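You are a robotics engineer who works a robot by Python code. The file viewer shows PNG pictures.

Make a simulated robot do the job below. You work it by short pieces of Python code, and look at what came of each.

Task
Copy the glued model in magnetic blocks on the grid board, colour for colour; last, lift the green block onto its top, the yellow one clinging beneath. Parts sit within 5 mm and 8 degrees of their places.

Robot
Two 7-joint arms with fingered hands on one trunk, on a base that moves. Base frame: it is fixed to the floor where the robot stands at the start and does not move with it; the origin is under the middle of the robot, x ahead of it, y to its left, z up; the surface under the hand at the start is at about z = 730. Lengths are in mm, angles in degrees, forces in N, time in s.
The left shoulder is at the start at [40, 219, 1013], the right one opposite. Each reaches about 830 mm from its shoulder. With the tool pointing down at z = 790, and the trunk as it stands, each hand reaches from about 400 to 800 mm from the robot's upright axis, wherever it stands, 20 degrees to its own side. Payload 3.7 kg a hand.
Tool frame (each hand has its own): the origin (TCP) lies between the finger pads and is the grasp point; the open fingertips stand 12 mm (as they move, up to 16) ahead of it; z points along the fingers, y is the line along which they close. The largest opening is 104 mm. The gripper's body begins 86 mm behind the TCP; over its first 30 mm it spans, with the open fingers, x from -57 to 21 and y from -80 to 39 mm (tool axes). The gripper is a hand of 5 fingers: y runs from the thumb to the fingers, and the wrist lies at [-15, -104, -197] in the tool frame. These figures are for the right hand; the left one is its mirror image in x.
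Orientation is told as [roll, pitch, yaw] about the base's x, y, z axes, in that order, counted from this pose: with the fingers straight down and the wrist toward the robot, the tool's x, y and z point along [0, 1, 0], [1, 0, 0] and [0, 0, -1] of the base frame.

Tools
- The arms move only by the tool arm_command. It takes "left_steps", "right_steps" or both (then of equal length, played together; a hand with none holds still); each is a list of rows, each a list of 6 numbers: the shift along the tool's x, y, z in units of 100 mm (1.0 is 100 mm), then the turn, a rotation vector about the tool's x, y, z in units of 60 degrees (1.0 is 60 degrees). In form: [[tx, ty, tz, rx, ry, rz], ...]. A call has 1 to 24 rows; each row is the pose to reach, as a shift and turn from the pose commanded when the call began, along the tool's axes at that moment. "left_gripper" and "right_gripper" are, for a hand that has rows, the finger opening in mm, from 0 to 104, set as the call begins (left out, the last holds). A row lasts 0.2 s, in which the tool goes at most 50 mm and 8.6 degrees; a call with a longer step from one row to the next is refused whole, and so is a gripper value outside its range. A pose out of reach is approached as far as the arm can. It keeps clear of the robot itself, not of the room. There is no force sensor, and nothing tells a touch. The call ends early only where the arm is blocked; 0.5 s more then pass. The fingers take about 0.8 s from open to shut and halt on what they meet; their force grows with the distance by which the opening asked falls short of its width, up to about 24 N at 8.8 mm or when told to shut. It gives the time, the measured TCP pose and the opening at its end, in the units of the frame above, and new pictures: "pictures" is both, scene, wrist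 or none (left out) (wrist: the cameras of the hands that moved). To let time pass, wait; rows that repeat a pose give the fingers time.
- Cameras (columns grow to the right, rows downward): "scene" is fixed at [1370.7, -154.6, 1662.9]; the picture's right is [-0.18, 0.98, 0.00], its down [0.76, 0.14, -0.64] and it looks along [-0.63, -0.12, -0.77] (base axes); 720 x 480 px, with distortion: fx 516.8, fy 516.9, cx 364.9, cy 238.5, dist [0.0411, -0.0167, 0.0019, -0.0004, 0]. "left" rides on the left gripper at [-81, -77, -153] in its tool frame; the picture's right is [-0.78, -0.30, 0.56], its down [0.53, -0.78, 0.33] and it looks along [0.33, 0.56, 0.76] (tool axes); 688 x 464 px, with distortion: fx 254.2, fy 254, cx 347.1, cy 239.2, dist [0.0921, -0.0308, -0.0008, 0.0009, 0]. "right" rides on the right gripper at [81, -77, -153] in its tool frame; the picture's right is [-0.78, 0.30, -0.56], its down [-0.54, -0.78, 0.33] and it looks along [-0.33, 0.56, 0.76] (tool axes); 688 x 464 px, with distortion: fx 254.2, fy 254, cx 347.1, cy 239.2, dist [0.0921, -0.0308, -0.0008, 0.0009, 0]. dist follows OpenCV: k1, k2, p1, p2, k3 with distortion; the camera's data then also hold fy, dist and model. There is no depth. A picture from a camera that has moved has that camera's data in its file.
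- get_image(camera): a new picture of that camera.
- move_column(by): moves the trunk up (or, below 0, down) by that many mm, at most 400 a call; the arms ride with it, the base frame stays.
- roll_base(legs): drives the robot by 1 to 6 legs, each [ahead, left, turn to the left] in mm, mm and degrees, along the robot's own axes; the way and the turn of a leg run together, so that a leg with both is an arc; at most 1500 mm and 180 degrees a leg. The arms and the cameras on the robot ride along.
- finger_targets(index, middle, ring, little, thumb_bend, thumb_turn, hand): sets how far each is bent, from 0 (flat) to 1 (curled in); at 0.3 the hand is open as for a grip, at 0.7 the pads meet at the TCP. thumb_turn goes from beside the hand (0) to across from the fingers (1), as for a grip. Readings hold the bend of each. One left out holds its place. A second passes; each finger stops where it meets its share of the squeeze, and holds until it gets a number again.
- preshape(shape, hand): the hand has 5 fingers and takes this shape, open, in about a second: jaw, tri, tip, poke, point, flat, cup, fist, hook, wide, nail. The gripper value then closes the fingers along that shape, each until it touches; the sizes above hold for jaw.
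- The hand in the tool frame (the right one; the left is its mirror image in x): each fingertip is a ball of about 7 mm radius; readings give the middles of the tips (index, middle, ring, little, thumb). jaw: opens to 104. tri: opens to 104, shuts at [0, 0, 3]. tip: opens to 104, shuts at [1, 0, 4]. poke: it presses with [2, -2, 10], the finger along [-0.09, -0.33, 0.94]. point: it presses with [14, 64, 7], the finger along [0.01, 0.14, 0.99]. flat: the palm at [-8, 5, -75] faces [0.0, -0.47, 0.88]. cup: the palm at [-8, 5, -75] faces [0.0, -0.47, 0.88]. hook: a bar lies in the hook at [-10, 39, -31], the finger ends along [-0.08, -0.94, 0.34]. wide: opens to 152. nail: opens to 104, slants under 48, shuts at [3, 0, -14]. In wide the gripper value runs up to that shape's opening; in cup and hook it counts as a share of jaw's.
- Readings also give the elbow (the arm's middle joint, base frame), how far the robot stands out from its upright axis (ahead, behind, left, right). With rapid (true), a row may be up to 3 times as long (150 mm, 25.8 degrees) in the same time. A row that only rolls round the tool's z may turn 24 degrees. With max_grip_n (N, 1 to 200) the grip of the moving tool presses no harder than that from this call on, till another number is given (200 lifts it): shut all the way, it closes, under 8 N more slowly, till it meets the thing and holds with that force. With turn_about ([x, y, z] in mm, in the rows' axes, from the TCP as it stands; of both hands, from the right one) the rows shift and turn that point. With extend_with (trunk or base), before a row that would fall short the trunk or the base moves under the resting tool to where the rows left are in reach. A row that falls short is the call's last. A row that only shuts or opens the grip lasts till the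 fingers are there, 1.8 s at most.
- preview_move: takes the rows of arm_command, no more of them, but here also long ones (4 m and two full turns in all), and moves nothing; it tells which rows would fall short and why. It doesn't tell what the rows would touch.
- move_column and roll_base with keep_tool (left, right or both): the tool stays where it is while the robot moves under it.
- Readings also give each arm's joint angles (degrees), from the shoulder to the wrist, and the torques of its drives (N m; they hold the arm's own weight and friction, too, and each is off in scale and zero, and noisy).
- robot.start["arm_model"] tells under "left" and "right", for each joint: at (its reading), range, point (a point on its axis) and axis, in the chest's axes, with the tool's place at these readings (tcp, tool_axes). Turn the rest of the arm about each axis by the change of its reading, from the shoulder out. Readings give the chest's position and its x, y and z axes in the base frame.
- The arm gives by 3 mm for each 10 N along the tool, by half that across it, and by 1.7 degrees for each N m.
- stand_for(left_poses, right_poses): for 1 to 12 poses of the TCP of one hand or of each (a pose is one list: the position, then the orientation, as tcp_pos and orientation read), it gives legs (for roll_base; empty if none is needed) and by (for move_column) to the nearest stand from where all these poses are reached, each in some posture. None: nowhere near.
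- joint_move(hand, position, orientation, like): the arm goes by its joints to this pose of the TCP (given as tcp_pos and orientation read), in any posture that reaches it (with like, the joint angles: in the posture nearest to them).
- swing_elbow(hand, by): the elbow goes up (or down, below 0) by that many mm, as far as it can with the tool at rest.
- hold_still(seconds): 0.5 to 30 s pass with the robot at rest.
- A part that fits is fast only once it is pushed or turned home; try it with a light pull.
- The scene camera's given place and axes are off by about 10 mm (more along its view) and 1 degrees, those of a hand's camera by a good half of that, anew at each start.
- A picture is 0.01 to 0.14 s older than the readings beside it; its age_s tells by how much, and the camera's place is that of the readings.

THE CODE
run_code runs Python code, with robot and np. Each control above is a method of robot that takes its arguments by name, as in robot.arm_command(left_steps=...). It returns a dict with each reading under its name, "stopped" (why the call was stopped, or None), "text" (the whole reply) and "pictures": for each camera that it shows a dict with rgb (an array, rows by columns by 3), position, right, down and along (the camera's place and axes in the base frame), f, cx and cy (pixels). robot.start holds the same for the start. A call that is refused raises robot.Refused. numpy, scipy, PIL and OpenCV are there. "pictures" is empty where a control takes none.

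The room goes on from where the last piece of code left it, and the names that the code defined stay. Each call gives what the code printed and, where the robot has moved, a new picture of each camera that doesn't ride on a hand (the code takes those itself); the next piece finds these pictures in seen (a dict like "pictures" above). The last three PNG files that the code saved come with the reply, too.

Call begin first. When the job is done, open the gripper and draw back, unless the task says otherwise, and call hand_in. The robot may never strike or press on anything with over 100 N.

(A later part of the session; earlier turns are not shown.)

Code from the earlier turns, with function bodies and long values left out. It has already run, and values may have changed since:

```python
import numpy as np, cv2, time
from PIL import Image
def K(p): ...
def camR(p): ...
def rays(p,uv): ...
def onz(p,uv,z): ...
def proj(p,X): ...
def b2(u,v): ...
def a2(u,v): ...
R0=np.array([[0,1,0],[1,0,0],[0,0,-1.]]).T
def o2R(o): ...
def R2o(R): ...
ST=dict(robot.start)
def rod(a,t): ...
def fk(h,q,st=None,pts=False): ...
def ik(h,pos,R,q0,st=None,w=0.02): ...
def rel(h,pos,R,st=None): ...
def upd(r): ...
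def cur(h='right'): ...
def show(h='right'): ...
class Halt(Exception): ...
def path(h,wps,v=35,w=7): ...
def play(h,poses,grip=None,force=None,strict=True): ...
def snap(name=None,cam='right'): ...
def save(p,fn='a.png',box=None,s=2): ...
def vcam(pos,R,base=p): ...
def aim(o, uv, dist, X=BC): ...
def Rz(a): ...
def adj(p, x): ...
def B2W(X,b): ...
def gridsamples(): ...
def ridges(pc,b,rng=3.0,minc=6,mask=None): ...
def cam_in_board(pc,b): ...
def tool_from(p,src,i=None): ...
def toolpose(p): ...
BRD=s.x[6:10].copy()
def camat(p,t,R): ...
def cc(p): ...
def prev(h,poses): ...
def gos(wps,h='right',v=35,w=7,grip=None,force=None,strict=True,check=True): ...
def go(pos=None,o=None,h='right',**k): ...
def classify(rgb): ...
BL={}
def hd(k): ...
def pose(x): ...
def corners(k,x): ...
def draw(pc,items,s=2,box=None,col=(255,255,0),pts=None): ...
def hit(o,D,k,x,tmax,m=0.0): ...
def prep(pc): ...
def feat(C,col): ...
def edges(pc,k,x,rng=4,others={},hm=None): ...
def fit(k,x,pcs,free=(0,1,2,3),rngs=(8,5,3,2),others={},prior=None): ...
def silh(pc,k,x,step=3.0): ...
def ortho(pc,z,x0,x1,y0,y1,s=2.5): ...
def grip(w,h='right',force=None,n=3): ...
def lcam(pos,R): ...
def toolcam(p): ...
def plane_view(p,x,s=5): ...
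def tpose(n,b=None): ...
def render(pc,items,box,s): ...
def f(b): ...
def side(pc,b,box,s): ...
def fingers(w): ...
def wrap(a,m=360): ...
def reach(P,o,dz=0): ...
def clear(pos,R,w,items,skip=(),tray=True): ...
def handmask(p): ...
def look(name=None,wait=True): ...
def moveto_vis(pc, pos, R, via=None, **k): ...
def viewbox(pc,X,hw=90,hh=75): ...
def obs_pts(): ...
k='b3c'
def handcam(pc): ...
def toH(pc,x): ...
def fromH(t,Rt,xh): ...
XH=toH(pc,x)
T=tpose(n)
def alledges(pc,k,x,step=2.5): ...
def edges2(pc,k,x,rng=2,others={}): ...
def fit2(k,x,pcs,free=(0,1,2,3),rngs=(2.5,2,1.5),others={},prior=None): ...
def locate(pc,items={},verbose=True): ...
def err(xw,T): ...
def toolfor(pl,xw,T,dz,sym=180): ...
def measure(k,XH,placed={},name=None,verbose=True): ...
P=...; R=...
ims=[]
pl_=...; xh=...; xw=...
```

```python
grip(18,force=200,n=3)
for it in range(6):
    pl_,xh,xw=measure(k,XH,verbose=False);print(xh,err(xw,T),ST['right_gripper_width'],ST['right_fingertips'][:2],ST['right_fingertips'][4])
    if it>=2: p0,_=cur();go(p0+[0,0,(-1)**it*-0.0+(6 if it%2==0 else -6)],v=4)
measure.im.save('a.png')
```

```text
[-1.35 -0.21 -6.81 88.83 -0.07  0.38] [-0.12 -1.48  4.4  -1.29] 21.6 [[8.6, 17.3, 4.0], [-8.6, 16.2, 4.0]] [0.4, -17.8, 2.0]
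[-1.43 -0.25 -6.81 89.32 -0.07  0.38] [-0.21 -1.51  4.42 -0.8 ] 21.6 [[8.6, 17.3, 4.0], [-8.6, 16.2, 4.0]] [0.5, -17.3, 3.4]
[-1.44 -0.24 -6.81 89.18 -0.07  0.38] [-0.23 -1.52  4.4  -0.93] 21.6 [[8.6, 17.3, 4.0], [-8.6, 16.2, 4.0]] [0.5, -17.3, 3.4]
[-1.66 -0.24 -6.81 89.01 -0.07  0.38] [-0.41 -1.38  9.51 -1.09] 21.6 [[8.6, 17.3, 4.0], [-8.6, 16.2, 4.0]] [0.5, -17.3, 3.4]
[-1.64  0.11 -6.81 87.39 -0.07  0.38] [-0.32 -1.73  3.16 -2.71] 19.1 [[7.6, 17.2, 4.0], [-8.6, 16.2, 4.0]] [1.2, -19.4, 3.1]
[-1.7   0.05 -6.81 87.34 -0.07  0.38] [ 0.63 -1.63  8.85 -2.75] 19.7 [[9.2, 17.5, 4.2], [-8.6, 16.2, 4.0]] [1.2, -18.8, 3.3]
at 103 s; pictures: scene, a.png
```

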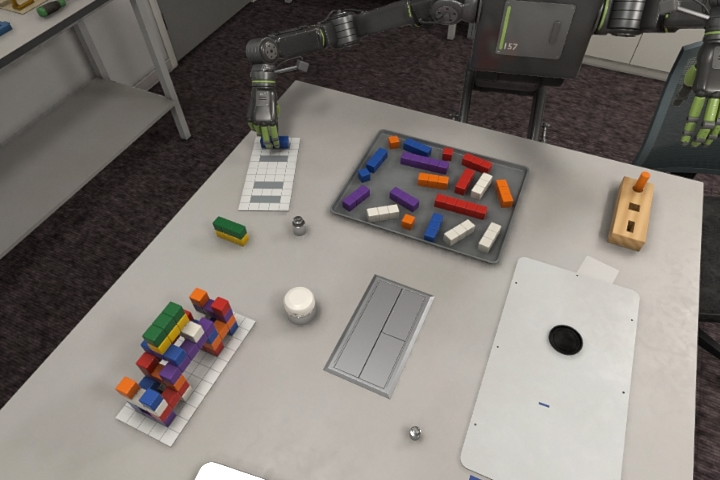

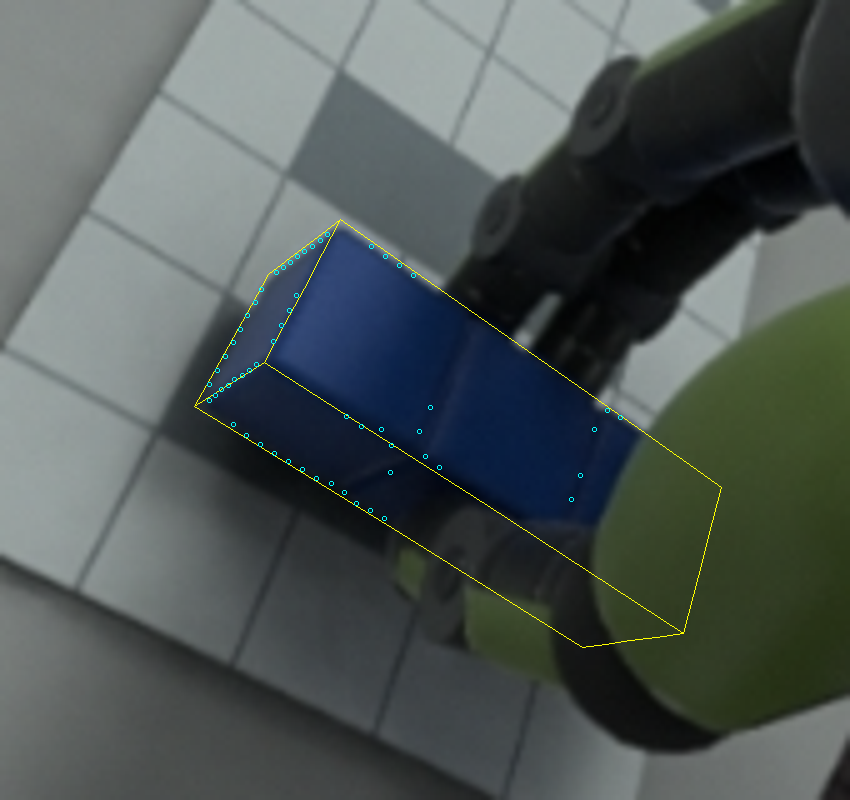

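```python
xm=np.array([-1.5,-.1,-6.81,88.3,-.07,.38])
xw=fromH(*pl_['tool'],xm);P,R=toolfor(pl_,xw,T,3);moveto_vis(pl_,P,R,v=4)
pl_,xh,xw=measure(k,xm,verbose=False);xw=fromH(*pl_['tool'],xm);print(xh,err(xw,T))
p0,_=cur();e=err(xw,T);go(p0+Rz(BRD[3])@(-e[:3]*[.6,.6,1])+[0,0,-.3],v=2)
pl_,xh,xw=measure(k,xm,verbose=False);print(xh,err(xw,T),ST['right_joint torques']);i1=measure.im
grip(33,n=4)
pc=look();pl_=locate(pc,{k:T});x,n_,e=fit2(k,T,[pl_],free=(0,1,3));print(err(x,T),n_,e)
i2=draw(pl_,{k:T},5,(250,190,420,350))
p0,_=cur();go(p0+[0,0,20],v=7);go(p0+[0,0,55],v=20)
pc=look();pl2=locate(pc,{k:T});x,n_,e=fit2(k,T,[pl2],free=(0,1,3));print(err(x,T),n_,e)
Image.fromarray(np.hstack([i1,i2])).save('a.png');draw(pl2,{k:T},5,viewbox(pl2,T[:3]),pts=obs_pts()).save('b.png')
```

```text
[-2.1   0.29 -6.81 88.54 -0.07  0.38] [-0.27  0.37 -0.18 -0.04]
[-2.15  0.17 -6.81 88.47 -0.07  0.38] [-0.93  0.75 -0.15  0.17] [3.09, 13.8, 4.45, 2.32, 0.27, 0.37, -0.04]
locate 90 [ 0.55  0.69 -0.09 -0.05 -0.02 -0.05] 0.05
[-0.97  0.81  0.    0.14] 80 0.45
locate 97 [ 0.89  0.75 -0.01 -0.   -0.07 -0.01] 0.05
[-0.88  0.82  0.    0.77] 105 0.35
at 109 s; pictures: scene, a.png, b.png
```

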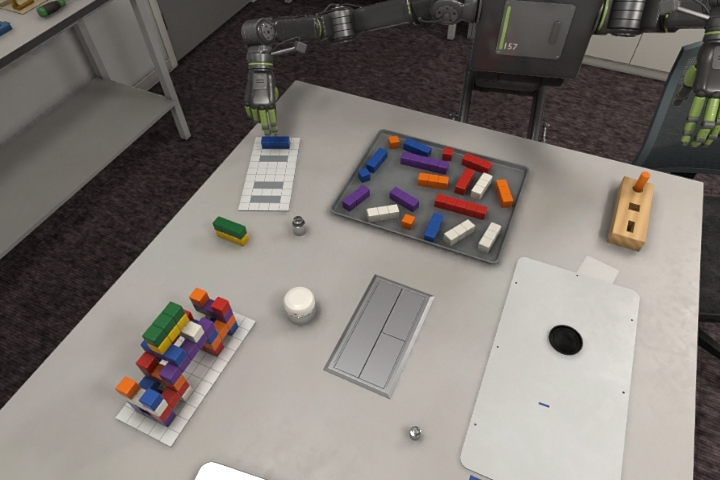

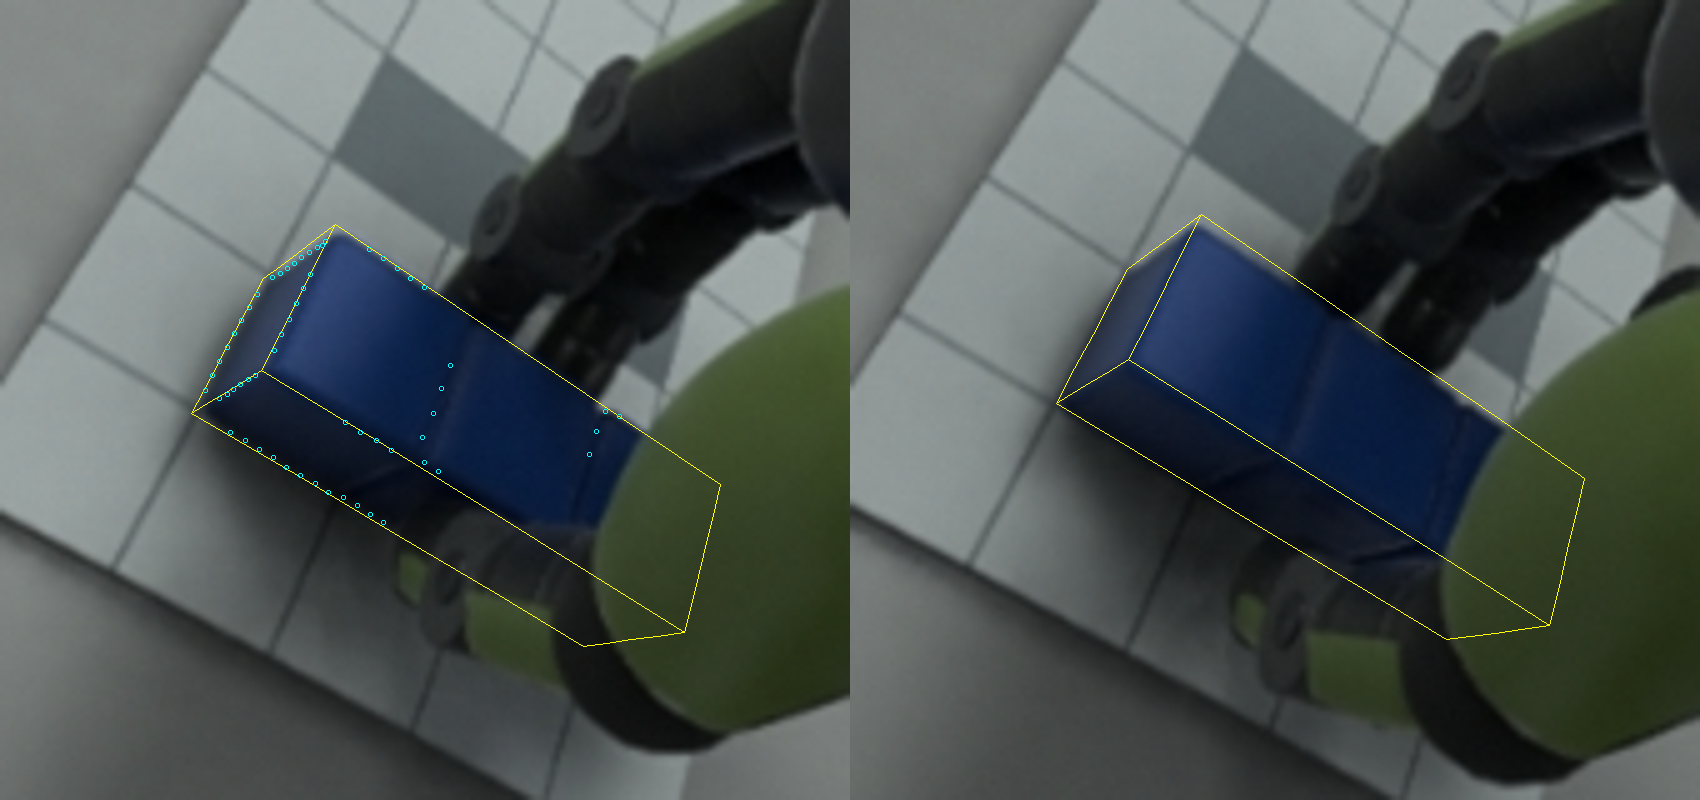

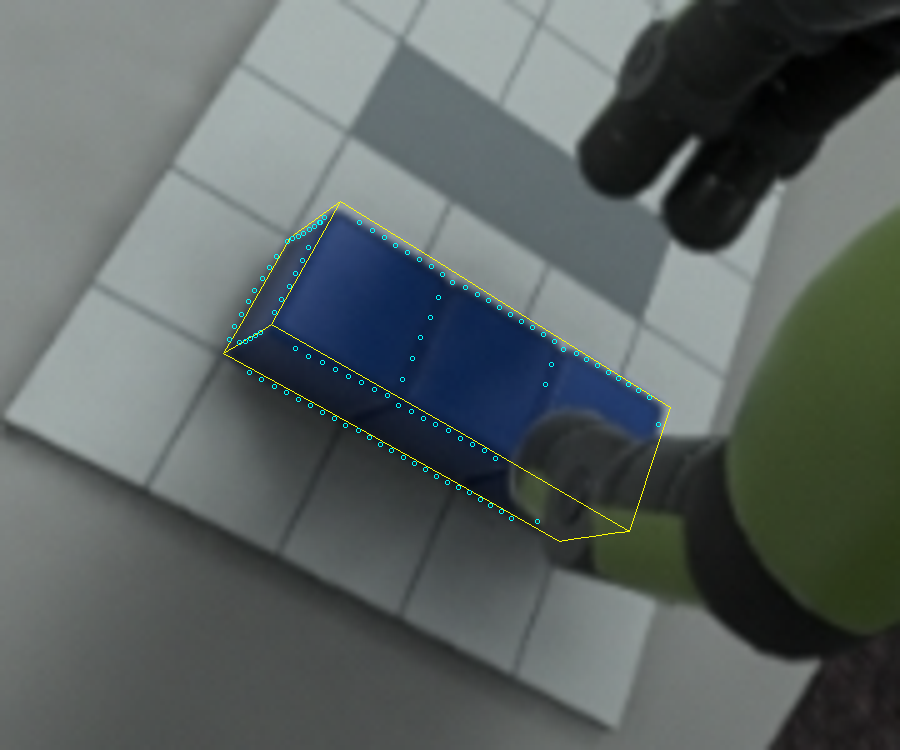

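```python
PL={k:x};del BL[k]
for w in(21,29,31,33):
    for gz in(7,8.5,10):
        T1=tpose(1);print(w,gz,'thumb',clear(T1[:3]+[0,0,gz],o2R([0,0,BRD[3]]),w,{'b3':tpose(0)},tray=False),'fingers',clear(tpose(0)[:3]+[0,0,gz],o2R([0,0,BRD[3]]),w,{'b3':T1},tray=False))
def options(k,ww=9,gz=8.5):
    x=BL[k];o=[]
    for end in(0,1):
        if end and k[1]=='5': continue
        for fl in(0,180):
            yaw=wrap(x[3]-90+90*end+fl);R=o2R([0,0,yaw]);w=(int(k[1])*25 if end else 25)+ww
            if abs(yaw)>135: continue
            cs=[clear(x[:3]+[0,0,gz]+R[:,0]*d,R,w,BL,(k,)) for d in((0,) if end or k[1]=='1' else(-8,0,8))]
            o.append('%s%4d '%('E' if end else 'S',yaw)+' '.join('%.1f/%s'%c for c in cs))
    print(k,' | '.join(o))
for kk in BL: options(kk)
```

```text
21 7 thumb (3.7, 'b3') fingers (6.3, 'b3')
21 8.5 thumb (4.6, 'b3') fingers (6.9, 'b3')
21 10 thumb (5.5, 'b3') fingers (7.7, 'b3')
29 7 thumb (0.5, 'b3') fingers (2.7, 'b3')
29 8.5 thumb (1.3, 'b3') fingers (3.4, 'b3')
29 10 thumb (2.2, 'b3') fingers (4.1, 'b3')
31 7 thumb (-0.3, 'b3') fingers (1.9, 'b3')
31 8.5 thumb (0.5, 'b3') fingers (2.5, 'b3')
31 10 thumb (1.5, 'b3') fingers (3.2, 'b3')
33 7 thumb (-1.2, 'b3') fingers (1.0, 'b3')
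33 8.5 thumb (-0.3, 'b3') fingers (1.6, 'b3')
33 10 thumb (0.6, 'b3') fingers (2.4, 'b3')
o1a S -66 -0.3/b3a | S 113 -4.9/b3a | E  23 5.8/b3a
b3a S -22 0.4/p5 -1.2/p5 -2.8/p5 | E  67 -2.4/o1a | E-112 -6.9/o1a
r1 S -87 5.0/b3a | S  92 5.0/b3a | E   2 2.4/rim
r3a S -21 1.9/r3b 1.2/r3b 2.2/r3b | E  68 4.9/r1 | E-111 3.1/r1
p5 S  -9 -6.2/b3a -8.0/b3a -1.0/b3a
b3b S-109 7.5/rim 6.6/rim 5.6/rim | S  70 6.6/rim 7.5/rim 8.3/rim | E -19 -5.4/b1
b1 S -58 -0.5/b3b | S 121 -6.7/b3b | E  31 5.8/rim
o3a S  -2 6.6/p5 5.8/p5 5.0/p5 | E  87 -1.7/r3b | E -92 -1.5/r3b
r3b S-106 -5.9/w3a -6.3/w3a -7.0/w3a | S  73 -6.6/w3a -6.2/w3a -5.7/w3a | E -16 0.4/r3a
w3a S-110 -5.5/r3b -6.0/r3b -6.4/r3b | S  69 -6.6/r3b -5.9/r3b -5.7/r3b | E -20 -1.2/r3a
o3b S -74 3.0/w3a 7.5/w3a 5.1/rim | S 105 1.7/rim 4.7/rim 6.1/w3a | E  15 0.6/rim
p3a S-122 12.2/rim 9.8/rim 7.3/rim | S  57 9.8/rim 12.1/rim 14.4/rim | E -32 5.0/rim
p3b S -29 -3.7/w3b -0.2/w3b -2.2/w3b | E  60 19.8/r5 | E-119 19.1/b3d
r5 S -10 8.7/r3b 8.9/r3b 8.0/w3c
w3b S  22 3.6/rim 7.6/rim 11.8/rim | E 112 0.4/p3b | E -67 -0.4/rim
o1b S-106 -4.8/w3b | S  73 0.6/w3b | E -16 4.8/p3b
b3d S-101 2.6/w3c -0.8/w3c -4.5/w3c | S  78 -6.6/w3c -3.7/w3c 0.2/w3c | E -11 -1.0/rim
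w3c S-133 11.4/w3d 7.7/b3d 4.0/b3d | S  46 7.0/b3d 10.6/b3d 10.3/w3d | E -43 0.2/rim
w3d S-110 3.1/rim 2.8/w3c 4.1/w3c | S  69 3.9/rim 2.4/w3c 0.7/w3c | E -20 8.4/rim
at 109 s; pictures: none, as the robot has not moved
```

```python
ZS=850
def travel(P,yaw,zs=None,grip=None,v=35):
    zs=zs or ZS;p0,Ra=cur();y0=R2o(Ra)[2];z=max(zs,P[2]);wps=[]
    if p0[2]<z-3: wps.append(([p0[0],p0[1],z],Ra))
    a=np.array([p0[0],p0[1],z]);b=np.array([P[0],P[1],z]);m=4
    for i in range(1,m+1):
        q=a+(b-a)*i/m;yy=y0+(yaw-y0)*i/m
        if i<m:
            # keep the wrist away from the shoulder
            for _ in range(30):
                wr=q+o2R([0,0,yy])@[-15,-104,-197];d=wr-(np.array(ST['chest position'])+[40,-219,0])
                if np.linalg.norm(d)>250: break
                q=q+np.r_[d[:2]/np.linalg.norm(d[:2])*5,0]
        wps.append((q,o2R([0,0,yy])))
    if P[2]<z: wps.append((P,o2R([0,0,yaw])))
    return gos(wps,grip=grip,v=v)
def bfit(k,x,pc,others):
    x1,n,e=fit(k,x,[pc],free=(0,1,3),others=others,rngs=(5,3))
    if n<15 or np.linalg.norm(x1[:2]-x[:2])>5: x1=x
    return fit2(k,x1,[pc],free=(0,1,3),others=others)
def pick(k,yaw0,end=0,off=0,gz=8.5,ww=10,zs=None,minc=0.0,force=10):
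    size=(int(k[1])*25 if end else 25);w=size+ww
    def gp(x):
        yaw=yaw0+wrap(x[3]-90+90*end-yaw0,90 if k[1]=='1' else 180);R=o2R([0,0,yaw]);return x[:3]+[0,0,gz]+R[:,0]*off,R,yaw
    P,R,yaw=gp(BL[k]);travel(P+[0,0,40],yaw,zs,grip=w)
    pc=look();x,n,e=bfit(k,BL[k],pc,BL);print('hover',x-BL[k],n,e);i0=draw(pc,{k:x},4,(230,190,430,390),pts=obs_pts())
    if n<20 or np.linalg.norm(x[:2]-BL[k][:2])>4: i0.save('a.png');raise Halt('fit')
    BL[k]=x;P,R,yaw=gp(x);c=clear(P,R,w,BL,(k,));print('clear',c)
    if c[0]<minc: raise Halt('clear')
    moveto_vis(pc,P+[0,0,18],R,v=10)
    for it in range(3):
        pc=look();x,n,e=fit2(k,BL[k],[pc],free=(0,1,3),others=BL);P,R,yaw=gp(x);d=R.T@(P-pc['tool'][0]);print(' pre',d,n,e)
        if np.abs(d[:2]).max()<1.0 or it==2: break
        t=pc['tool'][0];moveto_vis(pc,np.r_[t[:2]+.8*(P-t)[:2],t[2]],R,v=5)
    t=pc['tool'][0];moveto_vis(pc,np.r_[t[:2]+.4*(P-t)[:2],P[2]+.5],pc['tool'][1],v=6)
    pc=look();x,n,e=fit2(k,x,[pc],free=(0,1,3),others=BL);print(' down',toH(pc,x),n,e)
    if pc['tool'][0][2]>P[2]+1.8: p0,_=cur();go(p0-[0,0,pc['tool'][0][2]-P[2]-.5],v=2)
    grip(0,force=force,n=5)
    pc=look();x,n,e=fit2(k,x,[pc],free=(0,1,3),others=BL,rngs=(3.5,2,1.5));XH=toH(pc,x);print(' shut',XH,n,e,'w',ST['right_gripper_width'],ST['right_fingertips'][:2],ST['right_fingertips'][4])
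    i1=draw(pc,{k:x},5,(260,190,420,350),pts=obs_pts())
    if abs(ST['right_gripper_width']-(size-3))>4: Image.fromarray(np.hstack([i0,i1])).save('a.png');raise Halt('width')
    p0,_=cur();gos([(p0+[0,0,18],cur()[1])],v=7);go(p0+[0,0,60],v=22)
    pc=look();hc=handcam(pc);xh,n,e=fit2(k,XH,[hc],free=(0,1,3));print(' up',xh,n,e,'w',ST['right_gripper_width'])
    i2=draw(hc,{k:xh},5,(260,190,420,350),pts=obs_pts())
    Image.fromarray(np.hstack([i0,i1,i2])).resize((1800,600)).save('a.png');show()
    OLD[k]=BL.pop(k);return xh
OLD={}
k='r3a';XH=pick(k,68,end=1)
```

```text
hover [ 0.2  -0.2   0.   -0.49] 131 0.25
clear (4.5, 'r1')
 pre [ 1.25  0.4  18.42] 134 0.39
 pre [ 0.39  0.48 17.9 ] 137 0.41
 down [-0.12 -0.09 -9.05  0.44 -0.28  0.16] 132 0.4
 shut [-0.32 -0.24 -9.05 -0.02 -0.28  0.15] 115 0.37 w 70.1 [[8.8, 41.9, 3.2], [-8.6, 41.9, 4.6]] [-0.3, -42.5, 2.5]
 up [-0.24 -0.28 -9.05 -0.07 -0.28  0.15] 112 0.3 w 70.1
right t=123.5 [340.7, -88.5, 815.9] [0.2, -0.1, 67.1] w 70.1 q [-46.7, 138.5, 37.3, 134.3, 87.5, -18.3, 18.8] el [230.0, -419.0, 1181.0] chest [0.9, 0.3, 1020.6]
at 123 s; pictures: scene, a.png
```

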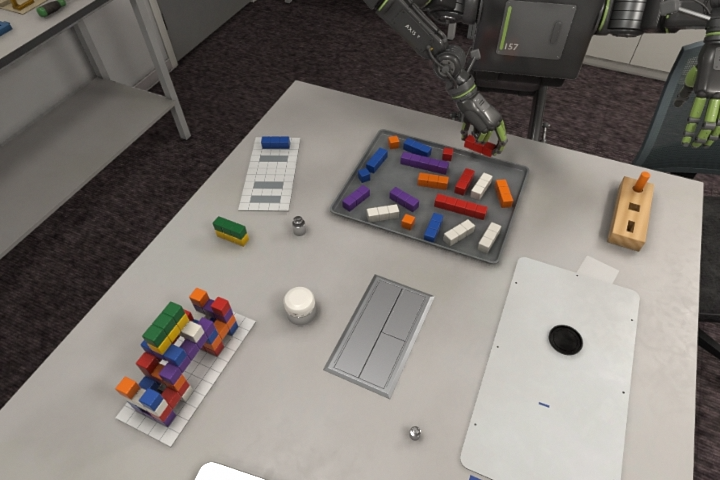

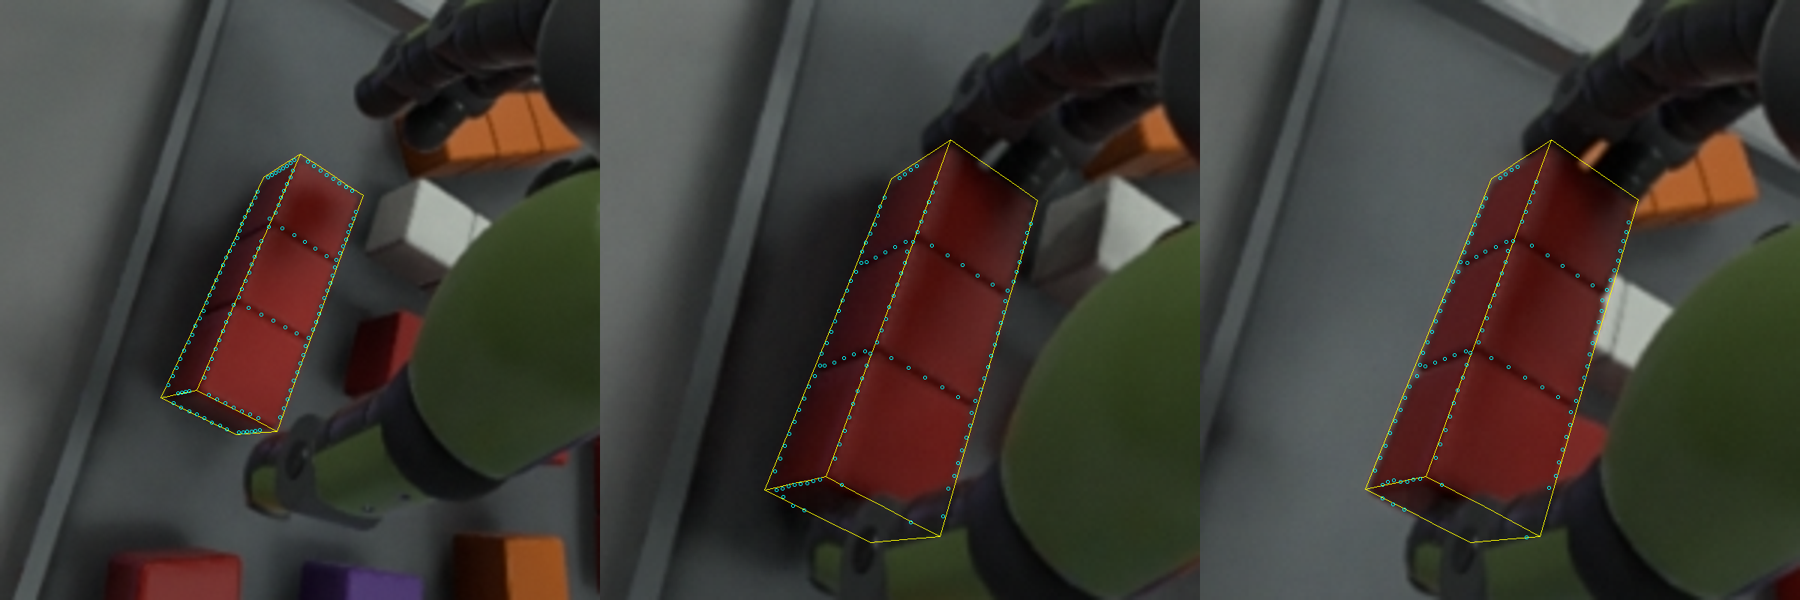

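```python
def tq(): return np.array(ST['right_joint torques'])
def approach(k,XH,T,yaw,zs=None,hs=(25,12),sym=180,tol=0.7):
    travel(T[:3]+[0,0,-XH[2]+hs[0]+3],yaw,zs)
    xs=[XH]
    for h in hs:
        for it in range(4):
            pl,xh,xw=measure(k,xs[-1],PL,verbose=False);xs.append(xh);xm=xh.copy();xm[3]=np.mean([a[3] for a in xs[-4:]]);xw=fromH(*pl['tool'],xm);e=err(xw,T);e[3]=wrap(e[3],sym)
            print(' h',h,'inhand',xh[:4],'err',e)
            if np.linalg.norm(xh[:2]-XH[:2])>3 or abs(xh[3]-XH[3])>6: measure.im.save('a.png');raise Halt('slip')
            if it>0 and (h!=hs[-1] or (np.abs(e[:2]).max()<tol and abs(e[3])<1) or it==3): break
            P,R=toolfor(pl,xw,T,h,sym);t=pl['tool'][0]
            if it>0: P=t+(P-t)*[.7,.7,0]
            moveto_vis(pl,P,R,v=6)
    return pl,xm,e
def lower(k,xm,T,e,over=0.3):
    p0,_=cur();go(p0+Rz(BRD[3])@(-e[:3]*[.4,.4,1])+[0,0,-over],v=3)
    pl,xh,xw=measure(k,xm,PL,verbose=False);e=err(xw,T);print(' set: inhand',xh[:4],'err',e,'tq',tq());return pl,xh,e
def release(k,T,w,sym=180,shift=0):
    i1=measure.im
    if shift: p0,Ra=cur();gos([(p0+Ra[:,1]*shift*f_,Ra) for f_ in(.3,.6,1,1)],grip=w,v=1,check=False)
    else: grip(w,n=4)
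    pc=look();it=dict(PL);it[k]=T;pl=locate(pc,it,False);x,n_,e=fit2(k,T,[pl],free=(0,1,3),others=PL);print(' open',err(x,T),n_,e,'w',ST['right_gripper_width'])
    i2=draw(pl,{k:T},5,(250,190,420,350))
    p0,_=cur();go(p0+[0,0,20],v=5);go(p0+[0,0,55],v=20)
    pc=look();pl=locate(pc,it,False);x,n_,e=fit2(k,T,[pl],free=(0,1,3),others=PL);print(' placed',k,err(x,T),n_,e);PL[k]=x
    Image.fromarray(np.hstack([i1,i2,draw(pl,{k:T},4,(200,180,420,380),pts=obs_pts())])).resize((1806,560)).save('b.png')
T=tpose(1);pl_,xm,e=approach(k,XH,T,BRD[3]-90);show();print(tq())
for dz in(6,3):
    p0,_=cur();go(p0+[0,0,dz-e[2]],v=3);pl_,xh,xw=measure(k,xm,PL,verbose=False);e=err(xw,T);print(dz,xh,e,tq())
measure.im.save('a.png')
```

```text
h 25 inhand [-0.14 -0.54 -9.05  0.1 ] err [-1.46 -1.28 25.18  0.24]
 h 25 inhand [-0.17 -0.55 -9.05  0.1 ] err [ 0.17 -0.28 24.7  -0.22]
 h 12 inhand [-0.16 -0.54 -9.05  0.09] err [ 0.18 -0.33 24.71 -0.21]
 h 12 inhand [-0.16 -0.55 -9.05  0.18] err [ 0.11 -0.48 13.17  0.32]
right t=134.1 [406.5, -621.4, 769.3] [0.1, 0.4, -80.2] w 68.1 q [-34.0, 104.4, 10.9, 91.8, 62.3, -68.1, 101.1] el [103.3, -524.3, 1078.9] chest [1.2, -1.8, 1023.8]
[ 8.18 11.59  5.64 -1.82 -0.74 -0.09  0.02]
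6 [-0.31 -0.49 -9.05 -0.21 -0.28  0.15] [-0.11  0.41  6.83 -0.  ] [ 8.24 11.48  5.51 -1.69 -0.74 -0.08  0.  ]
3 [-0.13 -0.5  -9.05 -0.29 -0.28  0.15] [-0.31  0.07  2.55 -0.09] [ 8.19 11.17  5.51 -1.55 -0.7  -0.12 -0.01]
at 137 s; pictures: scene, a.png
```

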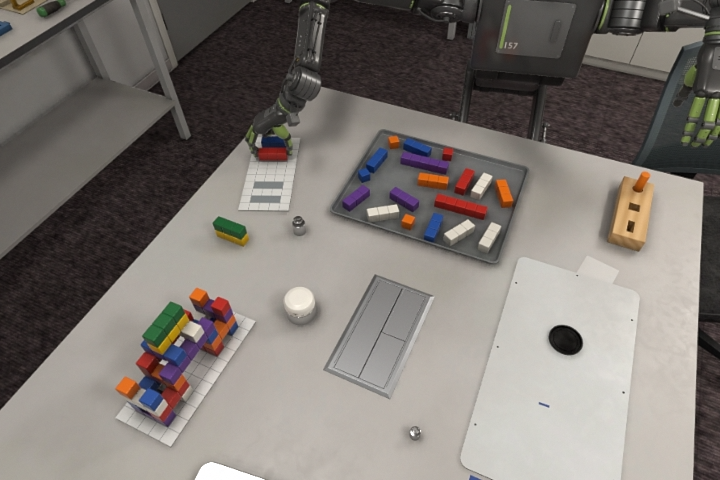

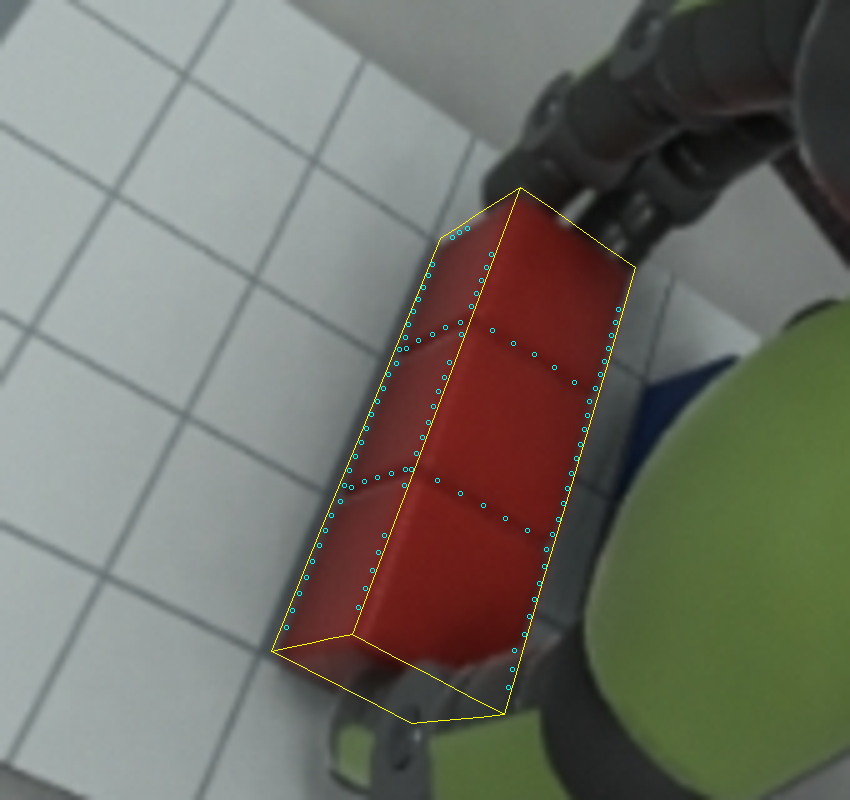

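```python
pl_,xh,e=lower(k,xm,T,e)
release(k,T,84)
```

```text
set: inhand [-0.55 -0.1  -9.05 -0.54] err [ 0.66  0.42  0.04 -0.27] tq [ 8.27 11.29  5.55 -1.77 -0.67 -0.1  -0.02]
 open [ 0.76  0.98  0.   -0.02] 119 0.44 w 82.3
 placed r3a [0.72 1.19 0.   0.09] 135 0.35
at 143 s; pictures: scene, b.png
```

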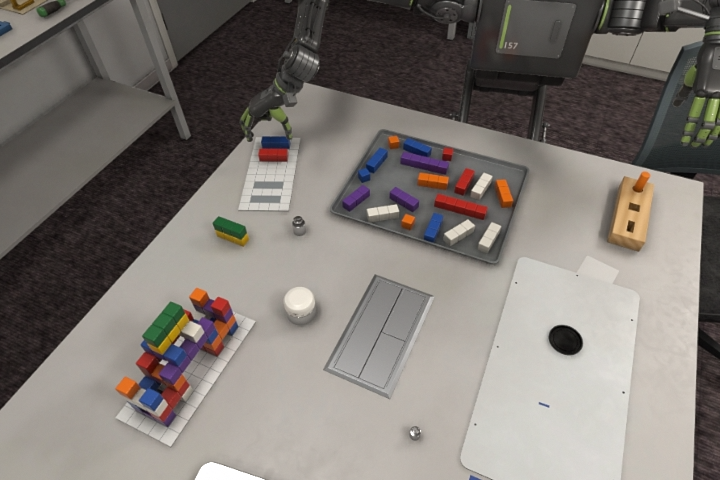

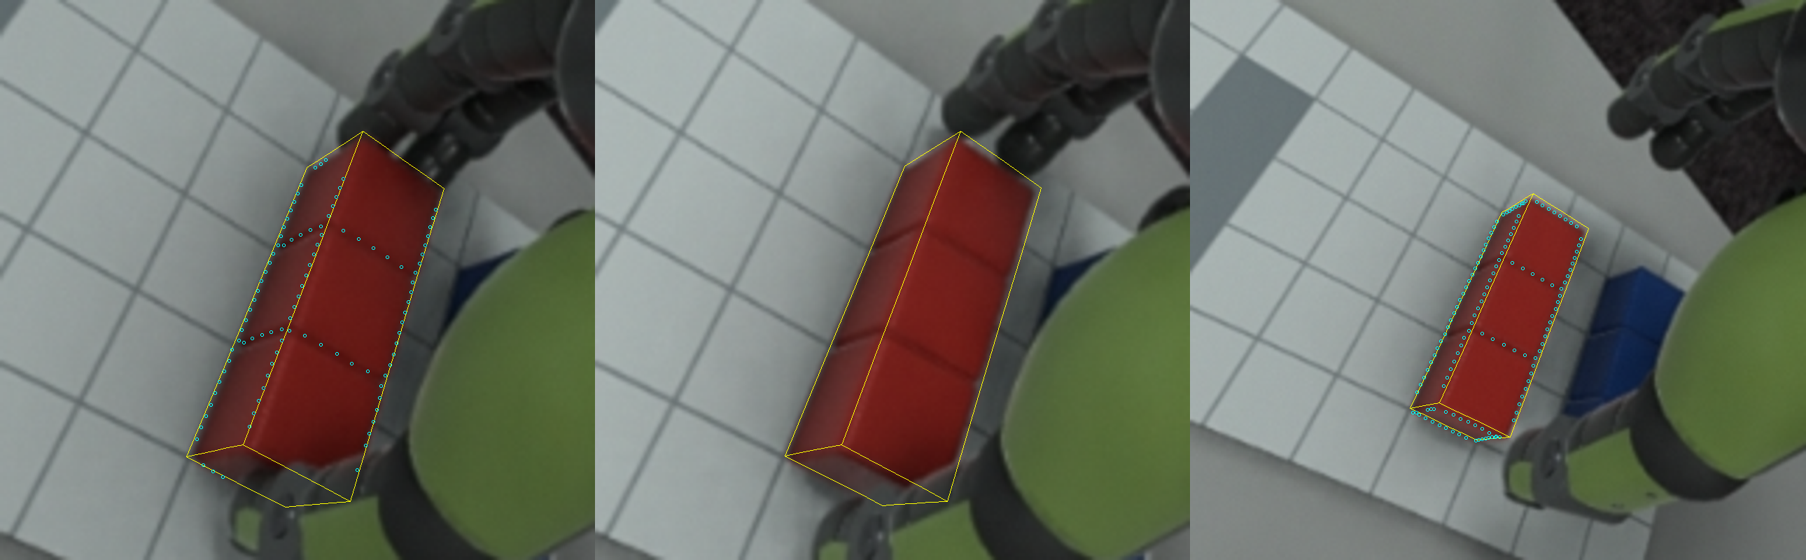

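```python
VS=[]
for o,uv,dd in[((0,0,-80),(280,260),230),((0,0,-80),(150,330),230),((0,0,-30),(200,330),230),((0,0,10),(250,230),240),((0,0,10),(150,400),230)]:
    P=aim(o,uv,dd,B2W([-75,0,12],BRD));P[2]=max(P[2],815);go(P,o);pc=look();VS.append(locate(pc,PL))
ims=[]
for kk,n in(('b3c',0),('r3a',1)):
    for HW,RR in((12.3,1.6),(12.5,1.6),(12.0,1.2)):
        x,m,e=fit2(kk,PL[kk],VS,free=(0,1,2,3),others=PL);print(kk,HW,err(x,tpose(n)),m,e)
HW,RR=12.3,1.6
Image.fromarray(np.hstack([draw(v,{'b3':tpose(0),'r3':tpose(1)},4,viewbox(v,B2W([-75,0,12],BRD),75,75)) for v in VS[1:4]])).save('a.png')
```

```text
locate 132 [ 0.75 -0.74 -0.11  0.07  0.01  0.15] 0.06
locate 78 [-0.09 -0.51  0.24  0.02 -0.03  0.15] 0.05
locate 150 [ 0.88 -0.38 -0.24  0.06 -0.02  0.13] 0.07
locate 125 [ 0.69  0.07 -0.14 -0.09 -0.05  0.14] 0.05
locate 140 [ 0.68 -0.   -0.04 -0.05 -0.17  0.09] 0.05
b3c 12.3 [-0.16  0.3  -0.55  1.27] 397 0.47
b3c 12.5 [-0.1   0.22 -1.36  0.93] 409 0.46
b3c 12.0 [-0.27  0.43  0.54  1.41] 382 0.45
r3a 12.3 [ 0.39  0.93 -0.57  0.27] 410 0.4
r3a 12.5 [ 0.4   0.8  -1.52  0.26] 392 0.41
r3a 12.0 [0.43 1.1  0.43 0.23] 399 0.39
at 153 s; pictures: scene, a.png
```

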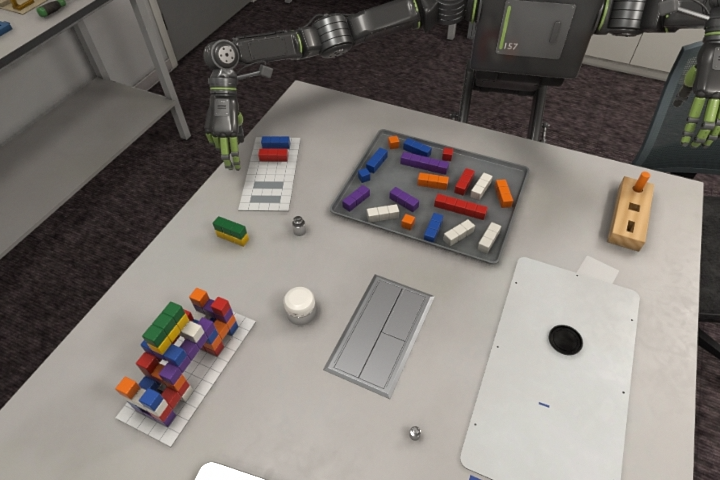

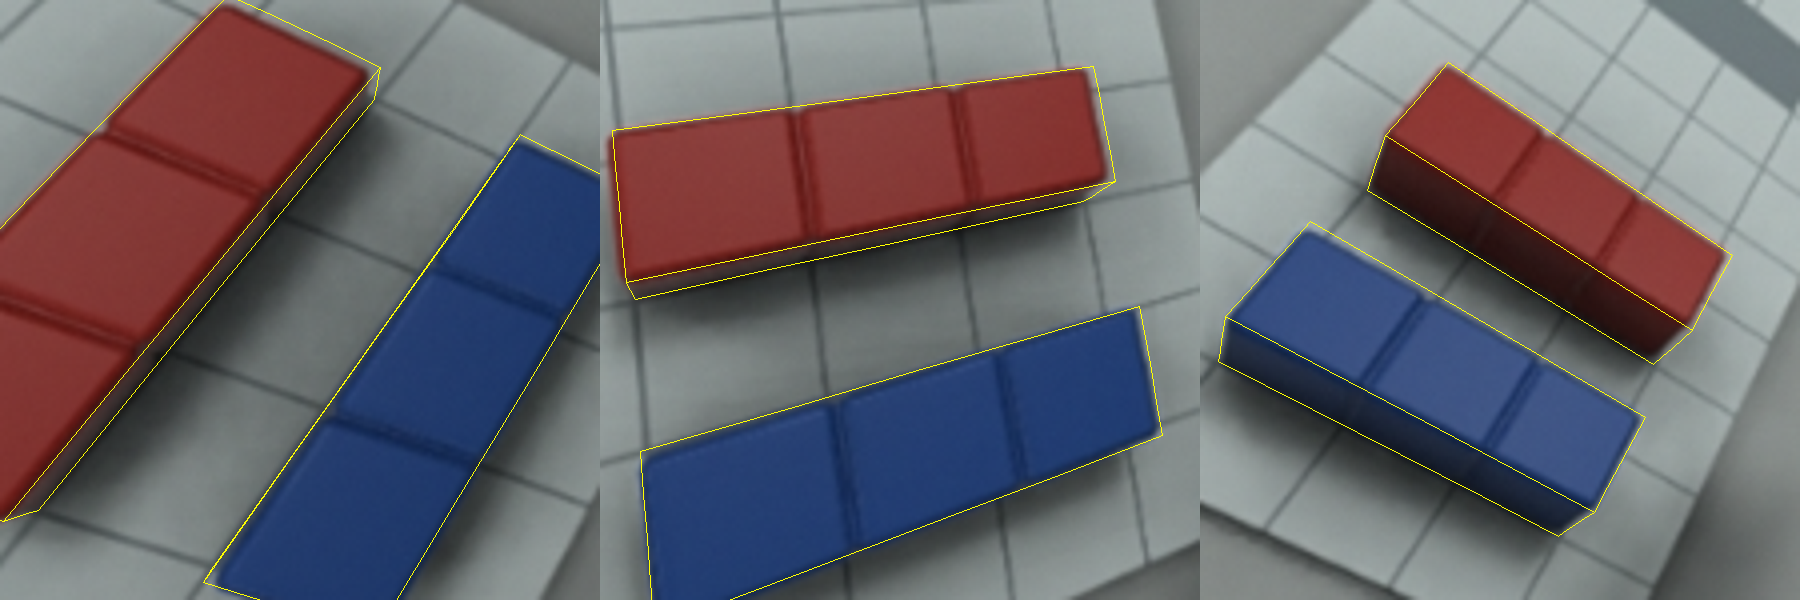

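```python
tpose0=tpose
def tpose(n,b=None): return tpose0(n,b)-[0,0,.6,0]
for kk,n in(('b3c',0),('r3a',1)): PL[kk]=fit2(kk,tpose(n),VS,free=(0,1,3),others=PL)[0]
def place(k,XH,n,yaw,w,zs=None,sym=180,shift=0):
    T=tpose(n);pl,xm,e=approach(k,XH,T,yaw,zs,sym=sym)
    Rt=pl['tool'][1];c=clear(T[:3]-[0,0,xm[2]]-Rt@R0.T@np.r_[xm[:2],0]+Rt[:,1]*shift,Rt,w,PL,tray=False);print(' clear',c)
    p0,_=cur();go(p0+Rz(BRD[3])@(-e[:3]*[.4,.4,1])+[0,0,5],v=3);pl,xh,xw=measure(k,xm,PL,verbose=False);e=err(xw,T);print(' 5mm',xh[:4],e)
    if np.abs(e[:2]).max()>1.0:
        p0,_=cur();go(p0+Rz(BRD[3])@(-e[:3]*[.7,.7,0]),v=3);pl,xh,xw=measure(k,xm,PL,verbose=False);e=err(xw,T);print(' 5mm',xh[:4],e)
    pl,xh,e=lower(k,xm,T,e)
    if e[2]>1.2: pl,xh,e=lower(k,xm,T,e*[0,0,1,0])
    if np.abs(e[:3]).max()>2.5: measure.im.save('b.png');raise Halt('set')
    release(k,T,w,shift=shift)
k='p3a';XH=pick(k,58);place(k,XH,3,BRD[3],34)
```

```text
hover [ 0.14 -0.6   0.    0.23] 107 0.3
clear (11.2, 'rim')
 pre [-0.9   0.03 17.71] 91 0.28
 down [ -0.36  -0.39  -8.3  -90.35  -0.08   0.23] 88 0.36
 shut [ -0.94  -0.49  -8.3  -91.66  -0.08   0.23] 65 0.28 w 19.8 [[8.2, 18.5, 3.9], [-8.8, 17.6, 4.1]] [0.2, -18.0, 2.7]
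 up [ -0.76  -0.57  -8.3  -91.74  -0.08   0.23] 67 0.36 w 19.8
right t=165.4 [517.1, -375.0, 812.4] [-0.3, -0.1, 58.1] w 19.8 q [48.1, 53.1, -22.0, 77.8, 86.8, -89.6, -48.9] el [199.2, -469.0, 905.7] chest [0.6, -0.1, 1022.4]
 h 25 inhand [ -0.76  -0.93  -8.3  -90.79] err [-0.86  0.59 25.85 -1.21]
 h 25 inhand [ -0.74  -0.97  -8.3  -90.75] err [ 0.53 -0.22 24.08 -0.04]
 h 12 inhand [ -0.73  -0.96  -8.3  -90.75] err [ 0.74 -0.04 24.23  0.06]
 h 12 inhand [ -1.09  -0.61  -8.3  -91.76] err [ 0.15  1.26 13.33  0.09]
 h 12 inhand [ -1.07  -0.59  -8.3  -91.91] err [-0.13  0.33 13.48 -0.2 ]
 clear (91.3, 'r3a')
 5mm [ -1.02  -0.59  -8.3  -91.81] [-0.37 -0.2   5.18 -0.71]
 set: inhand [ -2.52   0.1   -8.3  -91.23] err [-1.19  0.43  0.51 -0.2 ] tq [10.8   7.4   2.65  3.59  0.3   0.26 -0.02]
 open [-0.38  0.22  0.    0.64] 79 0.68 w 33.2
 placed p3a [-0.19  0.08  0.   -0.04] 104 0.65
at 182 s; pictures: scene, a.png, b.png
```

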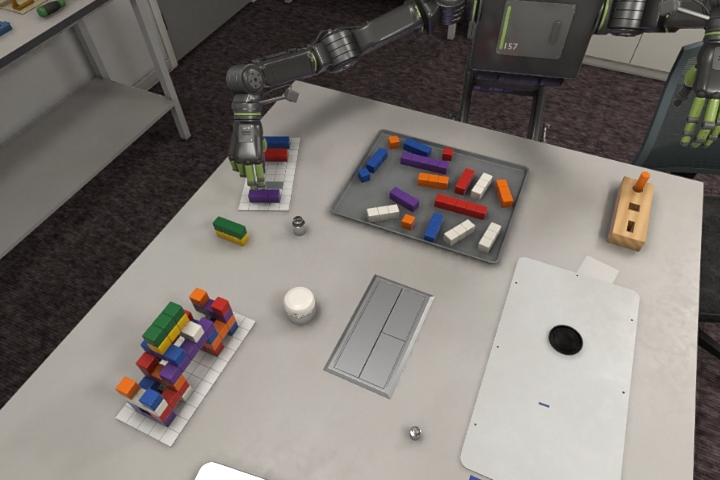

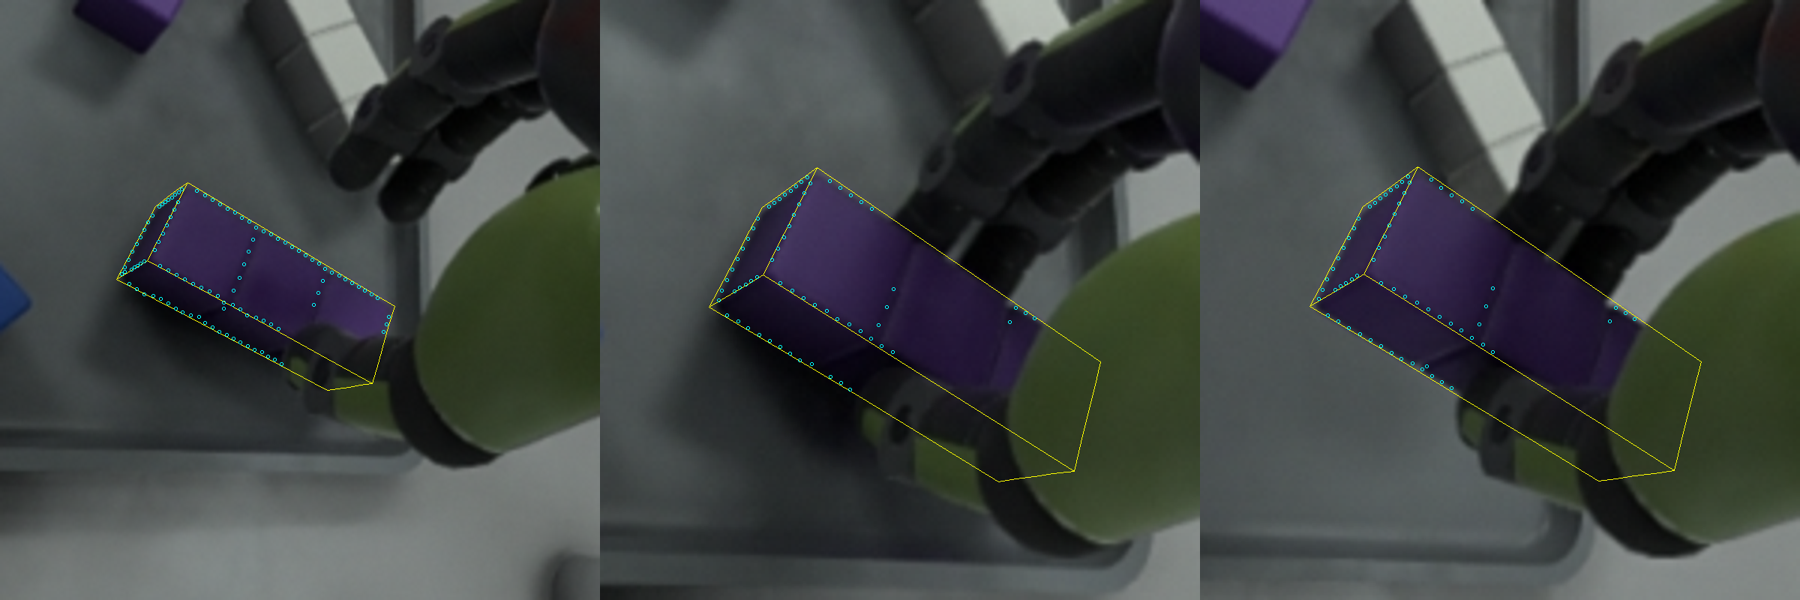

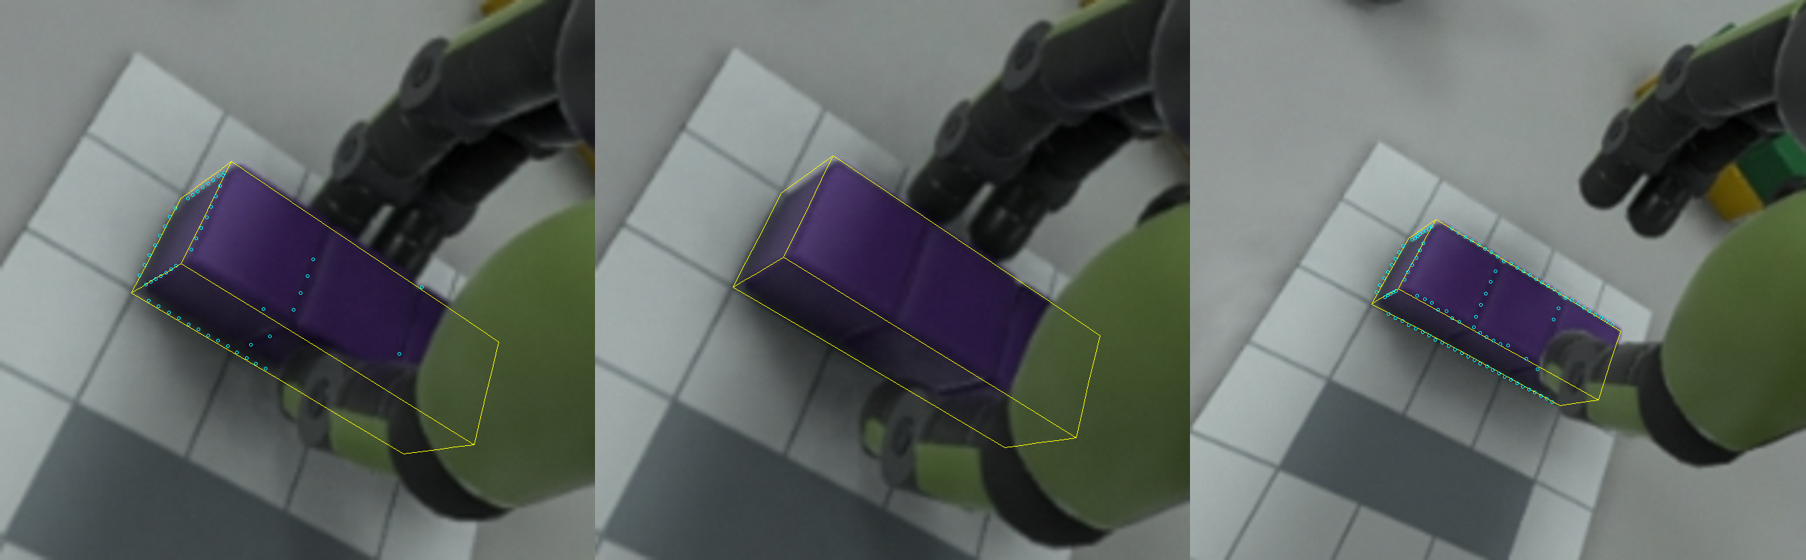

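```python
k='w3c';XH=pick(k,47,gz=9)
```

```text
hover [-0.2   0.5   0.    0.13] 106 0.32
clear (10.9, 'b3d')
 pre [ 0.08  1.35 18.63] 92 0.37
 pre [ 0.62 -0.46 17.65] 91 0.29
 down [ -0.72  -0.38  -9.73 -90.46   0.12   0.08] 88 0.36
 shut [ -0.53  -0.01  -9.53 -91.04   0.12   0.14] 70 0.41 w 20.6 [[9.6, 18.4, 4.1], [-7.9, 17.7, 4.0]] [-0.6, -17.5, 3.5]
 up [ -0.56   0.03  -9.53 -90.93   0.12   0.14] 73 0.45 w 20.6
right t=196.1 [582.3, -112.2, 815.0] [-0.1, 0.1, 47.0] w 20.6 q [59.6, 25.5, -40.0, 83.9, 60.7, -81.5, -9.1] el [301.1, -341.2, 887.6] chest [1.6, 0.1, 1020.4]
at 196 s; pictures: scene, a.png
```

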